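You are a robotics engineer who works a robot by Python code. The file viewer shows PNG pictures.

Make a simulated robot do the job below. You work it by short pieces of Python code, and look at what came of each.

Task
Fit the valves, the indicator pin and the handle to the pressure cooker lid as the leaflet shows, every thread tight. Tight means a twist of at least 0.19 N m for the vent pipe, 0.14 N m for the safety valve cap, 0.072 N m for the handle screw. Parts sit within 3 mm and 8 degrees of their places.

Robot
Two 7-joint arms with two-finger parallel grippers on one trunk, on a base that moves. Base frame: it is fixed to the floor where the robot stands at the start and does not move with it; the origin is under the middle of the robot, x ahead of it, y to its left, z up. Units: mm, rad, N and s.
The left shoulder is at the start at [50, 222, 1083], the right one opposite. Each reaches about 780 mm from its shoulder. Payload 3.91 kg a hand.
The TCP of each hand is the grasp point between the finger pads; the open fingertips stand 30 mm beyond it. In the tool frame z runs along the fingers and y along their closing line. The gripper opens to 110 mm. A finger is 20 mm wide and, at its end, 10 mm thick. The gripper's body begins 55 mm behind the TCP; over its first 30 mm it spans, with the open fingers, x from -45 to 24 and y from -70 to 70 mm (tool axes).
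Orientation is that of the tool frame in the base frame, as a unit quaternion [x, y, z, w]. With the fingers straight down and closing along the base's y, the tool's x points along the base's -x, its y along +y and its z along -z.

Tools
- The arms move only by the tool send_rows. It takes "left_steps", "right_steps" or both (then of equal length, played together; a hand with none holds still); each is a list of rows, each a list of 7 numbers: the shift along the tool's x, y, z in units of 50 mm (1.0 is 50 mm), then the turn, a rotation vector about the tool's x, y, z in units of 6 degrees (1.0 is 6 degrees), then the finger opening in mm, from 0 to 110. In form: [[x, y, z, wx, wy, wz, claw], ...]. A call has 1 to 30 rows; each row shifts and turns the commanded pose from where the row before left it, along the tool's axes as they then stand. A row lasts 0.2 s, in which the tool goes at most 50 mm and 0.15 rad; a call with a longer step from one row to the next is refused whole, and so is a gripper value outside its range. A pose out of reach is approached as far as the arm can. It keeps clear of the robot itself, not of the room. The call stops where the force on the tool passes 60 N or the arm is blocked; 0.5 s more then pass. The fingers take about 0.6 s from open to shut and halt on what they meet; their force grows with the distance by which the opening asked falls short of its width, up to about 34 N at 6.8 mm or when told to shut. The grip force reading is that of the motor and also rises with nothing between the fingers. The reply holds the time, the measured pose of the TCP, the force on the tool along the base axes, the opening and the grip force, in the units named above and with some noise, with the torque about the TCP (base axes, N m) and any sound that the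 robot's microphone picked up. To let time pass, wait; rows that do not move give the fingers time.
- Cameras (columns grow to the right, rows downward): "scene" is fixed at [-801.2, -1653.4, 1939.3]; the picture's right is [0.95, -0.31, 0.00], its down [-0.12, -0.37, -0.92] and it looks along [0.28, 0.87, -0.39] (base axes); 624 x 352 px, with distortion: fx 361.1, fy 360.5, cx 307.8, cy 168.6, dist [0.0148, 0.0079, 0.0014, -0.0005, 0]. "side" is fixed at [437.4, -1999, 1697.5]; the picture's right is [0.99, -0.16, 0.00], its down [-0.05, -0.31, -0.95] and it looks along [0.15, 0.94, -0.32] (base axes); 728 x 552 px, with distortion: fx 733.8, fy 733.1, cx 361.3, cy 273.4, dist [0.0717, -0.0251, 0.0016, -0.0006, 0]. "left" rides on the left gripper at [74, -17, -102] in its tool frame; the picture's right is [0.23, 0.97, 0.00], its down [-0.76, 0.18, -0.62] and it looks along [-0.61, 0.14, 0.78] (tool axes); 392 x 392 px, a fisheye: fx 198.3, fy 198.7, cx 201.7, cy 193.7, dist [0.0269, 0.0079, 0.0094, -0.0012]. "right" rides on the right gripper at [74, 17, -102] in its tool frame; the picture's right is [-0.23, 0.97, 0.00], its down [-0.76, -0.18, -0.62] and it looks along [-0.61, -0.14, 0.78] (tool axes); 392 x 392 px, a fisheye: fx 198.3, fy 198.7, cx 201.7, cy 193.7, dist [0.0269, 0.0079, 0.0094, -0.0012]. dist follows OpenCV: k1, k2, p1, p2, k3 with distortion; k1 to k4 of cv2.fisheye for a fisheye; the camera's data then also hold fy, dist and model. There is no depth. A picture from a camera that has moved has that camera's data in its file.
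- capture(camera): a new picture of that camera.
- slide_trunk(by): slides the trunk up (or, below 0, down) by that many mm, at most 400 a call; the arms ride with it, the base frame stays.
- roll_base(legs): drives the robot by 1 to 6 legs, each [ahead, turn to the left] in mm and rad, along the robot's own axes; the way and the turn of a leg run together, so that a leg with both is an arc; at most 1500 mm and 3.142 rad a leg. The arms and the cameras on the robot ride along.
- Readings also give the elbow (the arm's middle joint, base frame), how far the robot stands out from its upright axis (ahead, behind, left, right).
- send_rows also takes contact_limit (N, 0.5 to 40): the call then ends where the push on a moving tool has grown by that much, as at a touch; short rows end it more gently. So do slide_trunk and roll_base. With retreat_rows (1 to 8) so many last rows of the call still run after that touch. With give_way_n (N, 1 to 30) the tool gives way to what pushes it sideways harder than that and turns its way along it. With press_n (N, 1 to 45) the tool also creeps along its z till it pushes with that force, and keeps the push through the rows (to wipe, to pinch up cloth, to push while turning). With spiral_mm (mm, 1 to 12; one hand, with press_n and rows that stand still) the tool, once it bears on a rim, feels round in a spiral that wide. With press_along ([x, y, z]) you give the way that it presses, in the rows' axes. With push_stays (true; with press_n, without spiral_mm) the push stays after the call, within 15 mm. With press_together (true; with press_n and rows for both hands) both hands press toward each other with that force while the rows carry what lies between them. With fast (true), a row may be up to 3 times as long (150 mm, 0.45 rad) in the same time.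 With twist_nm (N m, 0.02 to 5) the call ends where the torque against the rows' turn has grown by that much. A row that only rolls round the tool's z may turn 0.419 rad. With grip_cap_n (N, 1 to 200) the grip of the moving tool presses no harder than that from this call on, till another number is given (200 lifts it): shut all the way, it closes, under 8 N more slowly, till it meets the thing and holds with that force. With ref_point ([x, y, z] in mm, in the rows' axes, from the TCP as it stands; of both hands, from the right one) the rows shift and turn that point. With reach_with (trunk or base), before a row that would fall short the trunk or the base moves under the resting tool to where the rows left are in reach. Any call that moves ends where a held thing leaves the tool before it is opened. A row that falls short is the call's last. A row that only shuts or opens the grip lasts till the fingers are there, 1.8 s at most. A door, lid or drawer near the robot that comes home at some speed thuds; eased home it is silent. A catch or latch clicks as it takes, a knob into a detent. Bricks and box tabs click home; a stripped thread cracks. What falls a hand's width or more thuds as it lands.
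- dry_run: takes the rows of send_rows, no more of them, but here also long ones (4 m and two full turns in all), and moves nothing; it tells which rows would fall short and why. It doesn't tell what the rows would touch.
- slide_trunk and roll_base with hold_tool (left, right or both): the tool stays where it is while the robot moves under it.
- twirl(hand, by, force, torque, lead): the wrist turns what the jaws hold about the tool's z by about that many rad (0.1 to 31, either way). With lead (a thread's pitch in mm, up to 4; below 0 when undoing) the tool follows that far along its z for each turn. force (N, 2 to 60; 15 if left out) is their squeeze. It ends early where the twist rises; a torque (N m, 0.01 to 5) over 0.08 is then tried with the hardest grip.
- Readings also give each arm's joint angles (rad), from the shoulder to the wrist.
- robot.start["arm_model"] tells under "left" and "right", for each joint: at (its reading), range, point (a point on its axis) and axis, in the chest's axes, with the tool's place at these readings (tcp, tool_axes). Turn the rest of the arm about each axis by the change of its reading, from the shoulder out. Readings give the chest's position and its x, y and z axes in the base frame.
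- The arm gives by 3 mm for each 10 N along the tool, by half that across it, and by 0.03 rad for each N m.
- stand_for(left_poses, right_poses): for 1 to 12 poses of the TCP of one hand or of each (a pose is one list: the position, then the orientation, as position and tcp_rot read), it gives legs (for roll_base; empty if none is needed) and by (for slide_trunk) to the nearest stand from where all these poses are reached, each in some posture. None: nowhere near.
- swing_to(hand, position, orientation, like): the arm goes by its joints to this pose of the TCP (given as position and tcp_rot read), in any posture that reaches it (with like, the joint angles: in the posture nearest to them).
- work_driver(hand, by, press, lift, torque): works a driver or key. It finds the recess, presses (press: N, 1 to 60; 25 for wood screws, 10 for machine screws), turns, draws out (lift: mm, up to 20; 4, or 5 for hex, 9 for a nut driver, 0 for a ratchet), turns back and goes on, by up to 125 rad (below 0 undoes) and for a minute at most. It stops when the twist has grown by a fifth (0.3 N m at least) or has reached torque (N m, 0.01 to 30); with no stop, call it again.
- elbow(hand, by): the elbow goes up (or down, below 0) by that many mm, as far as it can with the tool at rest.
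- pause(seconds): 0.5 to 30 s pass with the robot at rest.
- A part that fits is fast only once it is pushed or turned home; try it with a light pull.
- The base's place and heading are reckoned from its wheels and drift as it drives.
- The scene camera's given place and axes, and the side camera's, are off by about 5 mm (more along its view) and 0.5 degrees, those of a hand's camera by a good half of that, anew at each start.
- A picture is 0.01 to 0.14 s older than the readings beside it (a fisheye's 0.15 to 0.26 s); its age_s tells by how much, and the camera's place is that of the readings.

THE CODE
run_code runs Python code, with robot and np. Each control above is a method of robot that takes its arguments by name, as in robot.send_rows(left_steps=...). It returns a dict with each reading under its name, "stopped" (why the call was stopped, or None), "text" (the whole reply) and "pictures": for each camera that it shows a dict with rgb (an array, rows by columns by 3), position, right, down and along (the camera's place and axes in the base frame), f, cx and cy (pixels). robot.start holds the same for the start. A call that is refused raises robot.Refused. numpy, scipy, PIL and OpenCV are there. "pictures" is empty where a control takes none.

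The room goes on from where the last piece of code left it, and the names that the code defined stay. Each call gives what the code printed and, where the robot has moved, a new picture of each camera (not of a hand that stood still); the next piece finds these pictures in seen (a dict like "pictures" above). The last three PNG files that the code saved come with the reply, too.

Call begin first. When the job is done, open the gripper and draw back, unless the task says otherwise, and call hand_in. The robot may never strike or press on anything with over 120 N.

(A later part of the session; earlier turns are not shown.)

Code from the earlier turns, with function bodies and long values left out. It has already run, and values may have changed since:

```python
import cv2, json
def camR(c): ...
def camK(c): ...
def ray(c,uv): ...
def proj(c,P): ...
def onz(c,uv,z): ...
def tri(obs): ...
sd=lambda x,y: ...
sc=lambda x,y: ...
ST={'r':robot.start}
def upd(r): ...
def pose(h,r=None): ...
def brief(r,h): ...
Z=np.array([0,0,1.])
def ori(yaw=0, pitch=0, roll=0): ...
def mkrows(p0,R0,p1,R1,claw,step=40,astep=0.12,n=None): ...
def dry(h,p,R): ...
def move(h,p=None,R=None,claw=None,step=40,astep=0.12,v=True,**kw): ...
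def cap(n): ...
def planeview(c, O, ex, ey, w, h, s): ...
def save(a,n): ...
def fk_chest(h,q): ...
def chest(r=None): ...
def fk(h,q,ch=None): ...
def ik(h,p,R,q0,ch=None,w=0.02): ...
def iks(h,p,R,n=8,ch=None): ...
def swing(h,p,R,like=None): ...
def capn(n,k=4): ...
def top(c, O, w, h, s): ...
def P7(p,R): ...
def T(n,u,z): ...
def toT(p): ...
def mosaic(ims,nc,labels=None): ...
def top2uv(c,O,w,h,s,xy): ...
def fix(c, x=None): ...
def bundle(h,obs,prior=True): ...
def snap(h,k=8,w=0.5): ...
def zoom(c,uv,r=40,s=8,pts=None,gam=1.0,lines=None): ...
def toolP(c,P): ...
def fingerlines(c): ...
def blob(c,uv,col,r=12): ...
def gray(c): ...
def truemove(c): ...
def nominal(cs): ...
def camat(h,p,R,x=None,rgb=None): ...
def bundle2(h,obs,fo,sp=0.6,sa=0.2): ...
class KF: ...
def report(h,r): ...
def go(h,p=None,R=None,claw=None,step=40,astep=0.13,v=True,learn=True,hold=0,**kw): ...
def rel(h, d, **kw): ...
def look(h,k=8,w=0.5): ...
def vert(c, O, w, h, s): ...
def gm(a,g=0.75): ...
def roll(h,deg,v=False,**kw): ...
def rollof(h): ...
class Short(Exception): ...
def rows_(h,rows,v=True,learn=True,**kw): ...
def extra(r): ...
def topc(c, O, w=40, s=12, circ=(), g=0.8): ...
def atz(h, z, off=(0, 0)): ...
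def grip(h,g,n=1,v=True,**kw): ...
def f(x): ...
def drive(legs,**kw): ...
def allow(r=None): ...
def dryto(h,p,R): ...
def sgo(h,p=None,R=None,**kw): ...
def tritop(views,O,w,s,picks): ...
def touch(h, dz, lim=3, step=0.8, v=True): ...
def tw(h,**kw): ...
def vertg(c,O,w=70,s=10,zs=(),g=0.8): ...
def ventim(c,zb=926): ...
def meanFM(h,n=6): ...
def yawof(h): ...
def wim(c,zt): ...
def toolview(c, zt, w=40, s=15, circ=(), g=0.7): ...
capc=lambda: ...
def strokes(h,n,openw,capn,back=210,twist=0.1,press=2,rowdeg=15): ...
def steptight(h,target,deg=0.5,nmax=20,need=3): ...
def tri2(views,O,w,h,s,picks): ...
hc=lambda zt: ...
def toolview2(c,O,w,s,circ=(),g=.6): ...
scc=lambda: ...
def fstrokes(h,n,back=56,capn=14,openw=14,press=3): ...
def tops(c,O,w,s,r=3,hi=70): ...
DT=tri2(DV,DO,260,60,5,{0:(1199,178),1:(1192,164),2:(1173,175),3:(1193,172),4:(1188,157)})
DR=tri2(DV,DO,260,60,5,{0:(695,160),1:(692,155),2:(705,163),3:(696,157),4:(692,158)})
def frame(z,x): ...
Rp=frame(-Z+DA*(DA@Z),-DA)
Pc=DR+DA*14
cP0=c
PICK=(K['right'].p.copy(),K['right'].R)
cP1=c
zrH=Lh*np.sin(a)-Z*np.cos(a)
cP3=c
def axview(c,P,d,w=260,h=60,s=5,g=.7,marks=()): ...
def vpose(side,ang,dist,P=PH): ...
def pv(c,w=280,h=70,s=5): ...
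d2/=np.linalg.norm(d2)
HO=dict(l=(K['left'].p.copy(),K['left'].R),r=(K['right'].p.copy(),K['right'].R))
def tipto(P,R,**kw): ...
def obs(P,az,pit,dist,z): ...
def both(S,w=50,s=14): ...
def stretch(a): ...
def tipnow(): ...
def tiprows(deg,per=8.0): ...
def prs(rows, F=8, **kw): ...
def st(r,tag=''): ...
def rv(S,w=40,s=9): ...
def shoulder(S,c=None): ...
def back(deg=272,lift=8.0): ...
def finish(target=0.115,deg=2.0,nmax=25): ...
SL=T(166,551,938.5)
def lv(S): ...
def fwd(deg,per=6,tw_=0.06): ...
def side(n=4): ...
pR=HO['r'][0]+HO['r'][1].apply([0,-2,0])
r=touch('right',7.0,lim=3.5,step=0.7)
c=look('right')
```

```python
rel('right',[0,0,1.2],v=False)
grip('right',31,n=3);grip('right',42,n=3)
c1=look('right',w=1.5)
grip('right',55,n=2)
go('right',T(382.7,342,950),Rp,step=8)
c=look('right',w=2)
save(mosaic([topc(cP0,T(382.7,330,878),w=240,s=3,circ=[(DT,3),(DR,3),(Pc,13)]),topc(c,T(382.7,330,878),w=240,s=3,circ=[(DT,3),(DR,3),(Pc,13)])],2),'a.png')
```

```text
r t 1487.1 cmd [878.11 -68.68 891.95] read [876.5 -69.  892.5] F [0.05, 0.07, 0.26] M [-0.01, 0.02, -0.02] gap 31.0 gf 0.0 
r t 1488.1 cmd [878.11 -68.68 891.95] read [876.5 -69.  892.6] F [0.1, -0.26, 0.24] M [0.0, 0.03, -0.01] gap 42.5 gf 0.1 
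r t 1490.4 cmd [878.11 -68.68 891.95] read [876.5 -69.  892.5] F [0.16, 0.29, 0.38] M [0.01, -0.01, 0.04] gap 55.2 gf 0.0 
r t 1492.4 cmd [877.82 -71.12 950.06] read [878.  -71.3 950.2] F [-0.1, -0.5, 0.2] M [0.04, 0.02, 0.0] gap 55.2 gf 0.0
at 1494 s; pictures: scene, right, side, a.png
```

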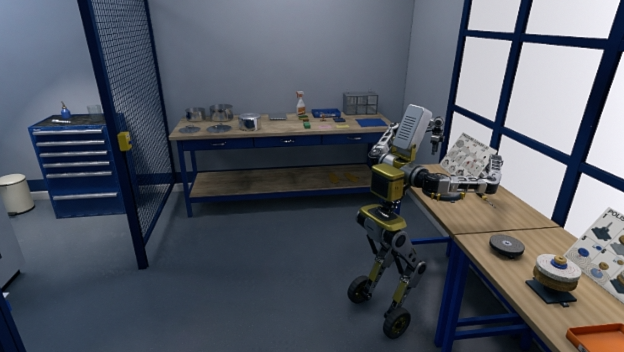

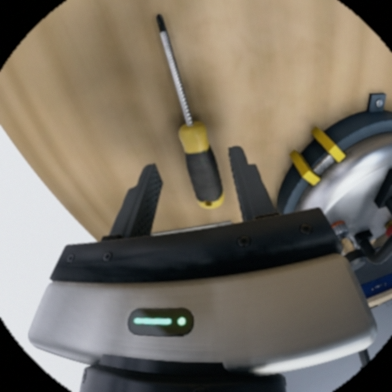

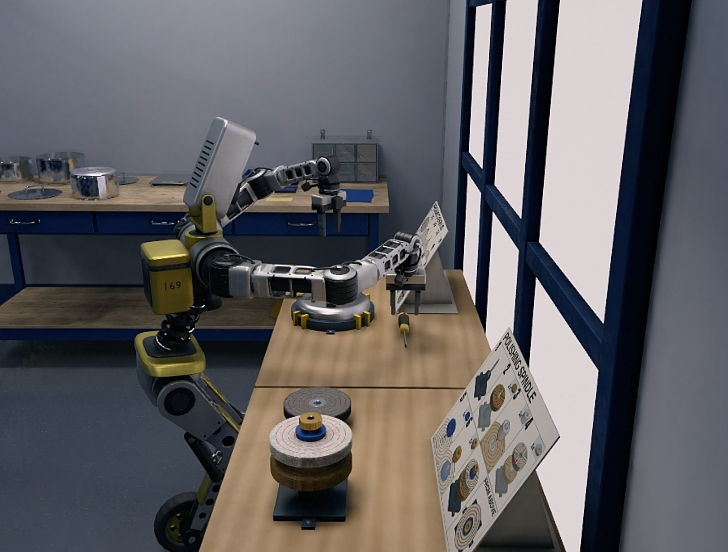

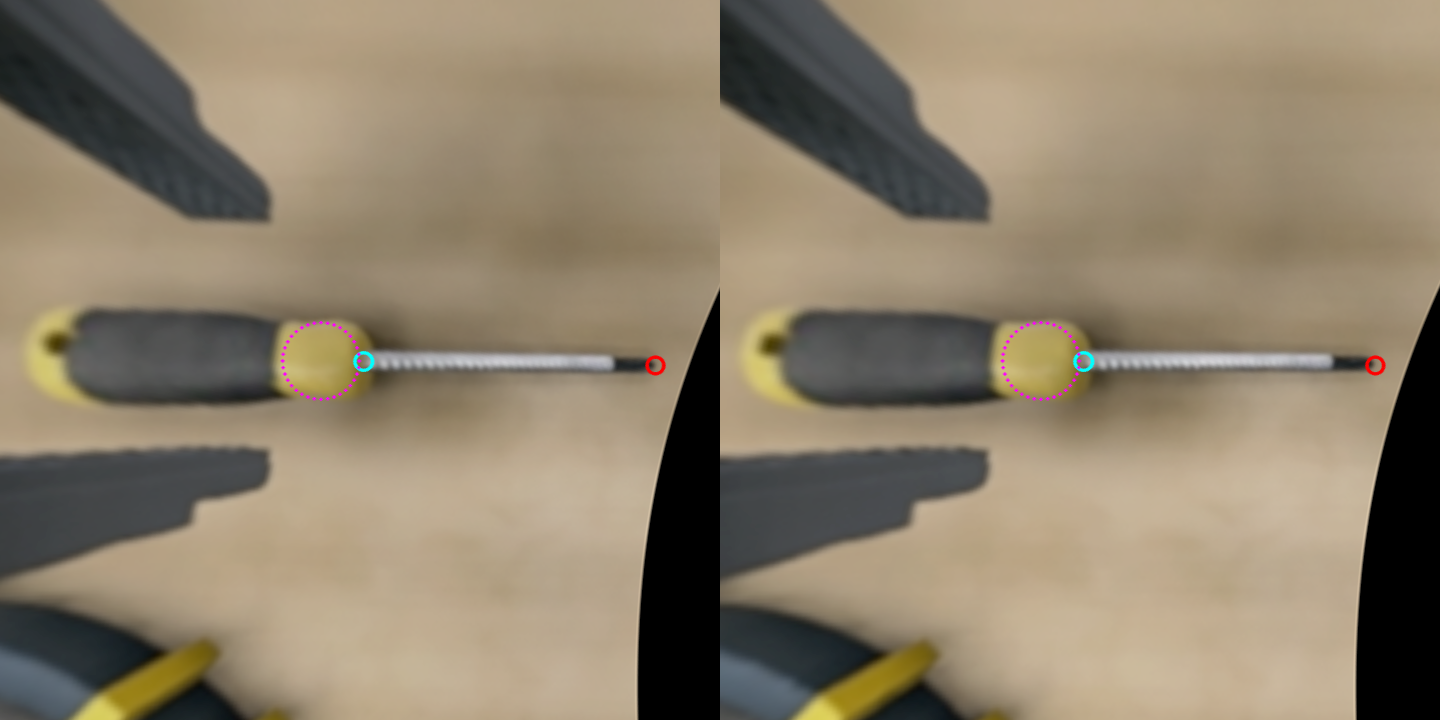

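```python
sgo('right',T(370,330,1030),None,step=25)
sgo('right',T(200,200,1050),ori(90),claw=80)
sgo('left',T(215,560,1045),ori(-30),claw=100)
ca=look('left',k=12)
sgo('left',T(250,480,1060),ori(0),claw=100)
cb=look('left',k=12)
save(gm(top(cb,T(167,476,935),300,300,3),.7),'a.png')
save(mosaic([stretch(vert(ca,SL,60,60,10)),cv2.resize(gm(ca['rgb']),(600,600),interpolation=cv2.INTER_CUBIC)],2),'b.png')
sgo('left',T(200,640,1050),ori(0,35),claw=100)
cc=look('left',k=12);save(cv2.resize(gm(cc['rgb']),None,fx=3,fy=3,interpolation=cv2.INTER_CUBIC),'c.png')
```

```text
r t 1495.8 cmd [ 862.77  -81.16 1030.12] read [ 861.8  -82.8 1030.5] F [-0.2, 0.0, -0.4] M [0.0, -0.02, 0.0] gap 55.2 gf 0.1 
r t 1497.4 cmd [ 672.   -177.97 1049.7 ] read [ 671.1 -178.1 1049.7] F [-0.6, 0.5, 0.5] M [0.02, 0.01, -0.02] gap 80.4 gf 0.1 
l t 1498.4 cmd [ 752.09  173.4  1045.03] read [ 752.5  173.3 1044.9] F [-0.3, 0.6, -0.3] M [-0.02, -0.02, -0.03] gap 99.7 gf 0.0 
l t 1500.3 cmd [ 772.47   88.31 1060.1 ] read [ 773.7   87.9 1060.4] F [-0.4, -0.1, 0.5] M [0.03, 0.02, -0.04] gap 99.7 gf 0.1 
l t 1502.2 cmd [ 751.63  254.89 1050.87] read [ 752.1  254.9 1052.1] F [0.6, -0.8, 0.3] M [0.04, 0.03, 0.02] gap 99.7 gf 0.0
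at 1503 s; pictures: scene, right, left, side, a.png, b.png, c.png
```

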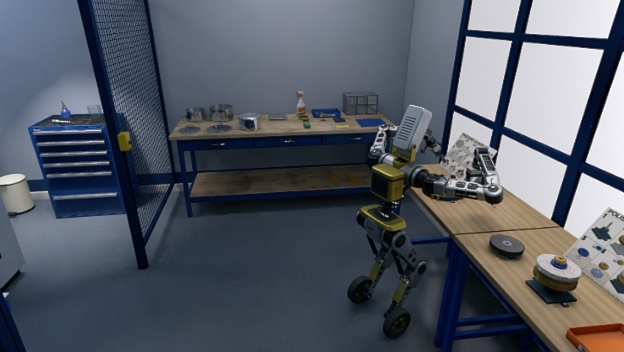

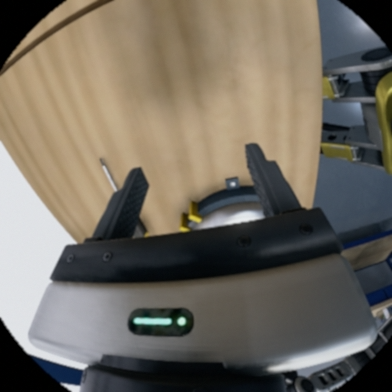

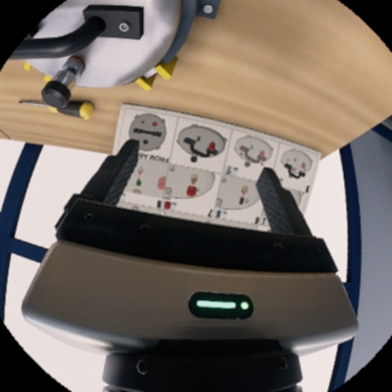

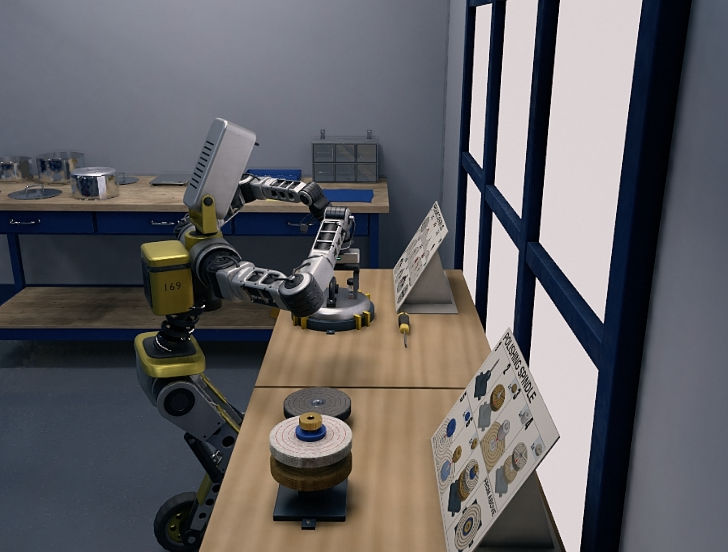

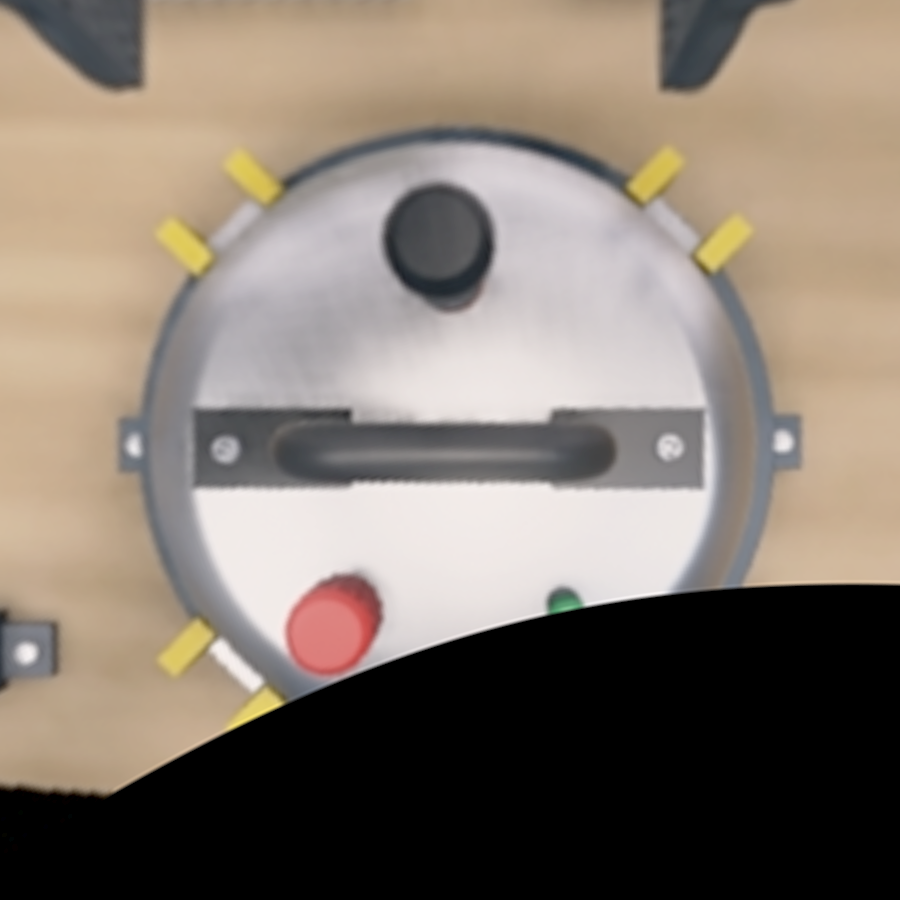

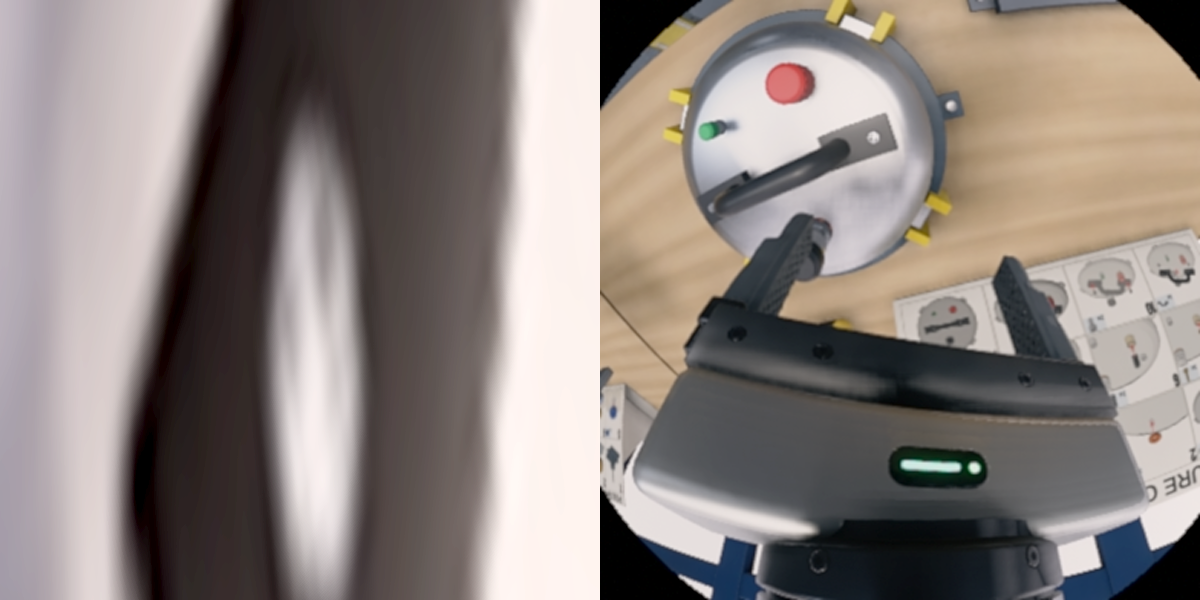

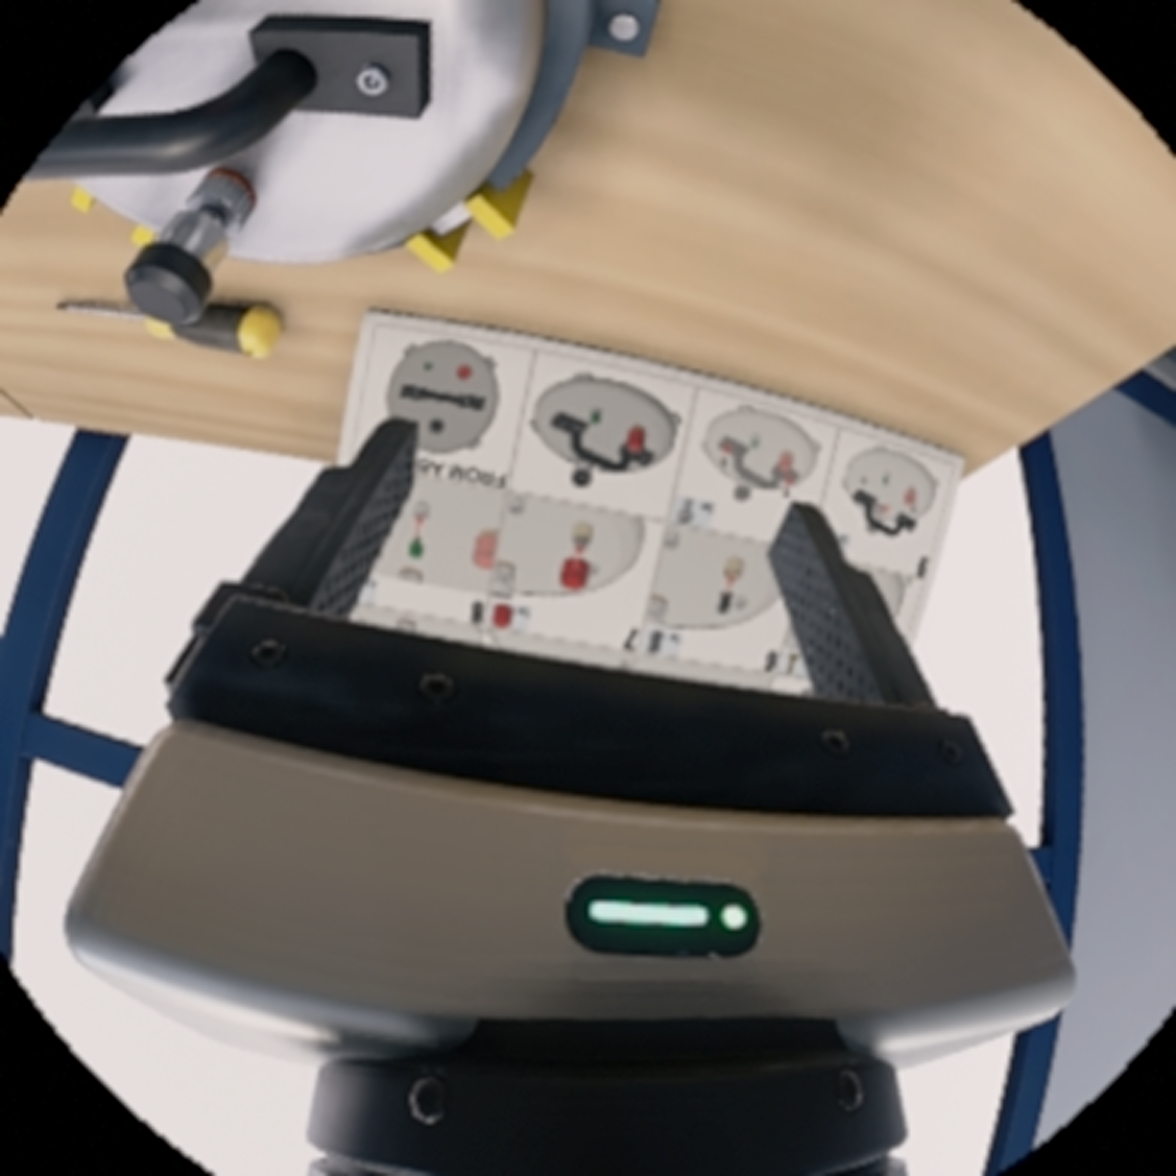

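```python
sgo('left',T(120,720,1070),ori(-40),claw=80)
r=upd(robot.pause(seconds=2));report('left',r);report('right',r)
cs=robot.capture(camera='side')['pictures']['side']
save(zoom(cs,proj(cs,T(220,440,920)),r=80,s=6,gam=.8),'a.png')
```

```text
l t 1504.6 cmd [ 686.11  347.8  1070.34] read [ 685.   347.8 1071. ] F [0.5, 0.2, 0.2] M [0.01, -0.01, 0.04] gap 80.0 gf 0.0 
l t 1506.6 cmd [ 686.11  347.8  1070.34] read [ 685.3  347.5 1070.7] F [0.0, -0.05, 0.11] M [0.0, 0.01, -0.02] gap 80.0 gf 0.0 
r t 1506.6 cmd [ 672.   -177.97 1049.7 ] read [ 671.3 -178.  1049.8] F [0.0, -0.11, 0.04] M [0.0, 0.02, 0.0] gap 80.4 gf 0.1
at 1507 s; pictures: scene, left, side, a.png
```

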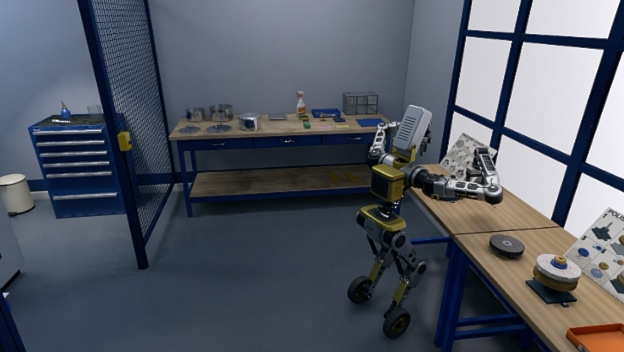

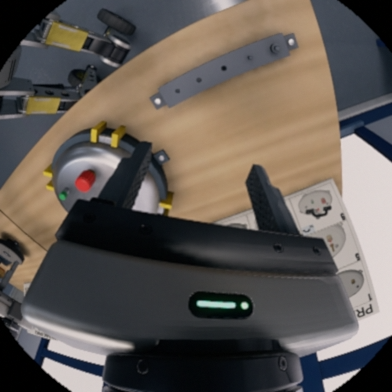

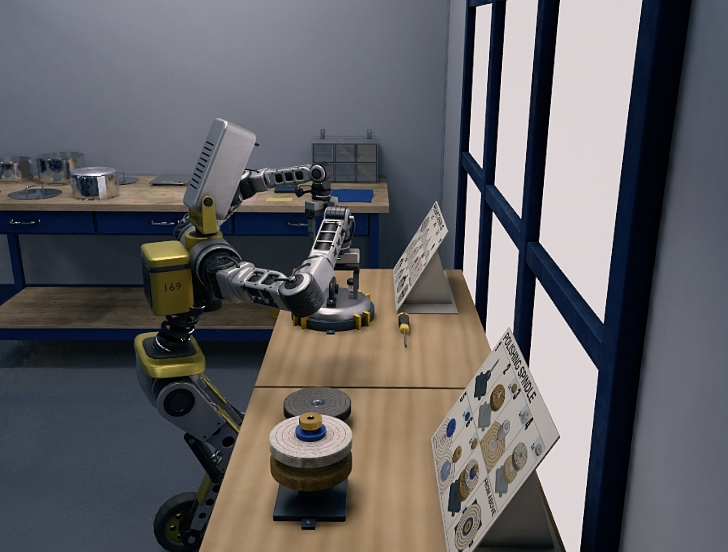

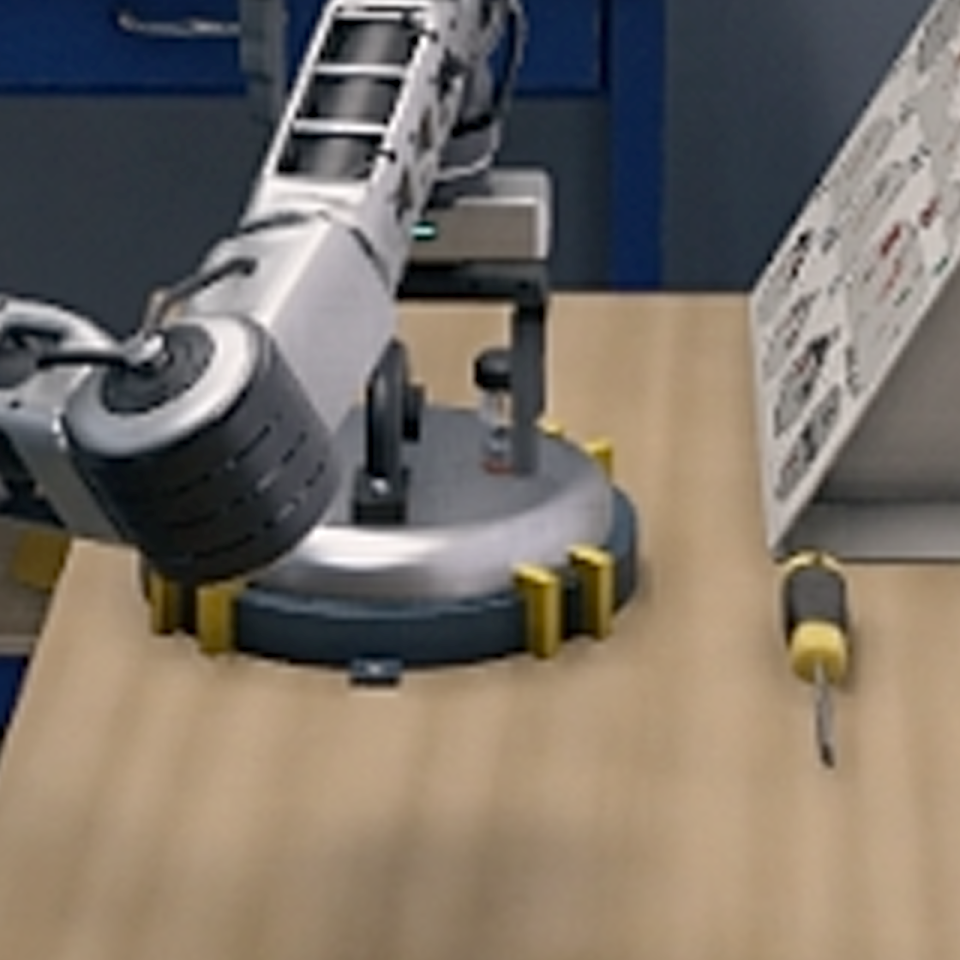

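Request:
hand_in()

```text
Handed in.
```

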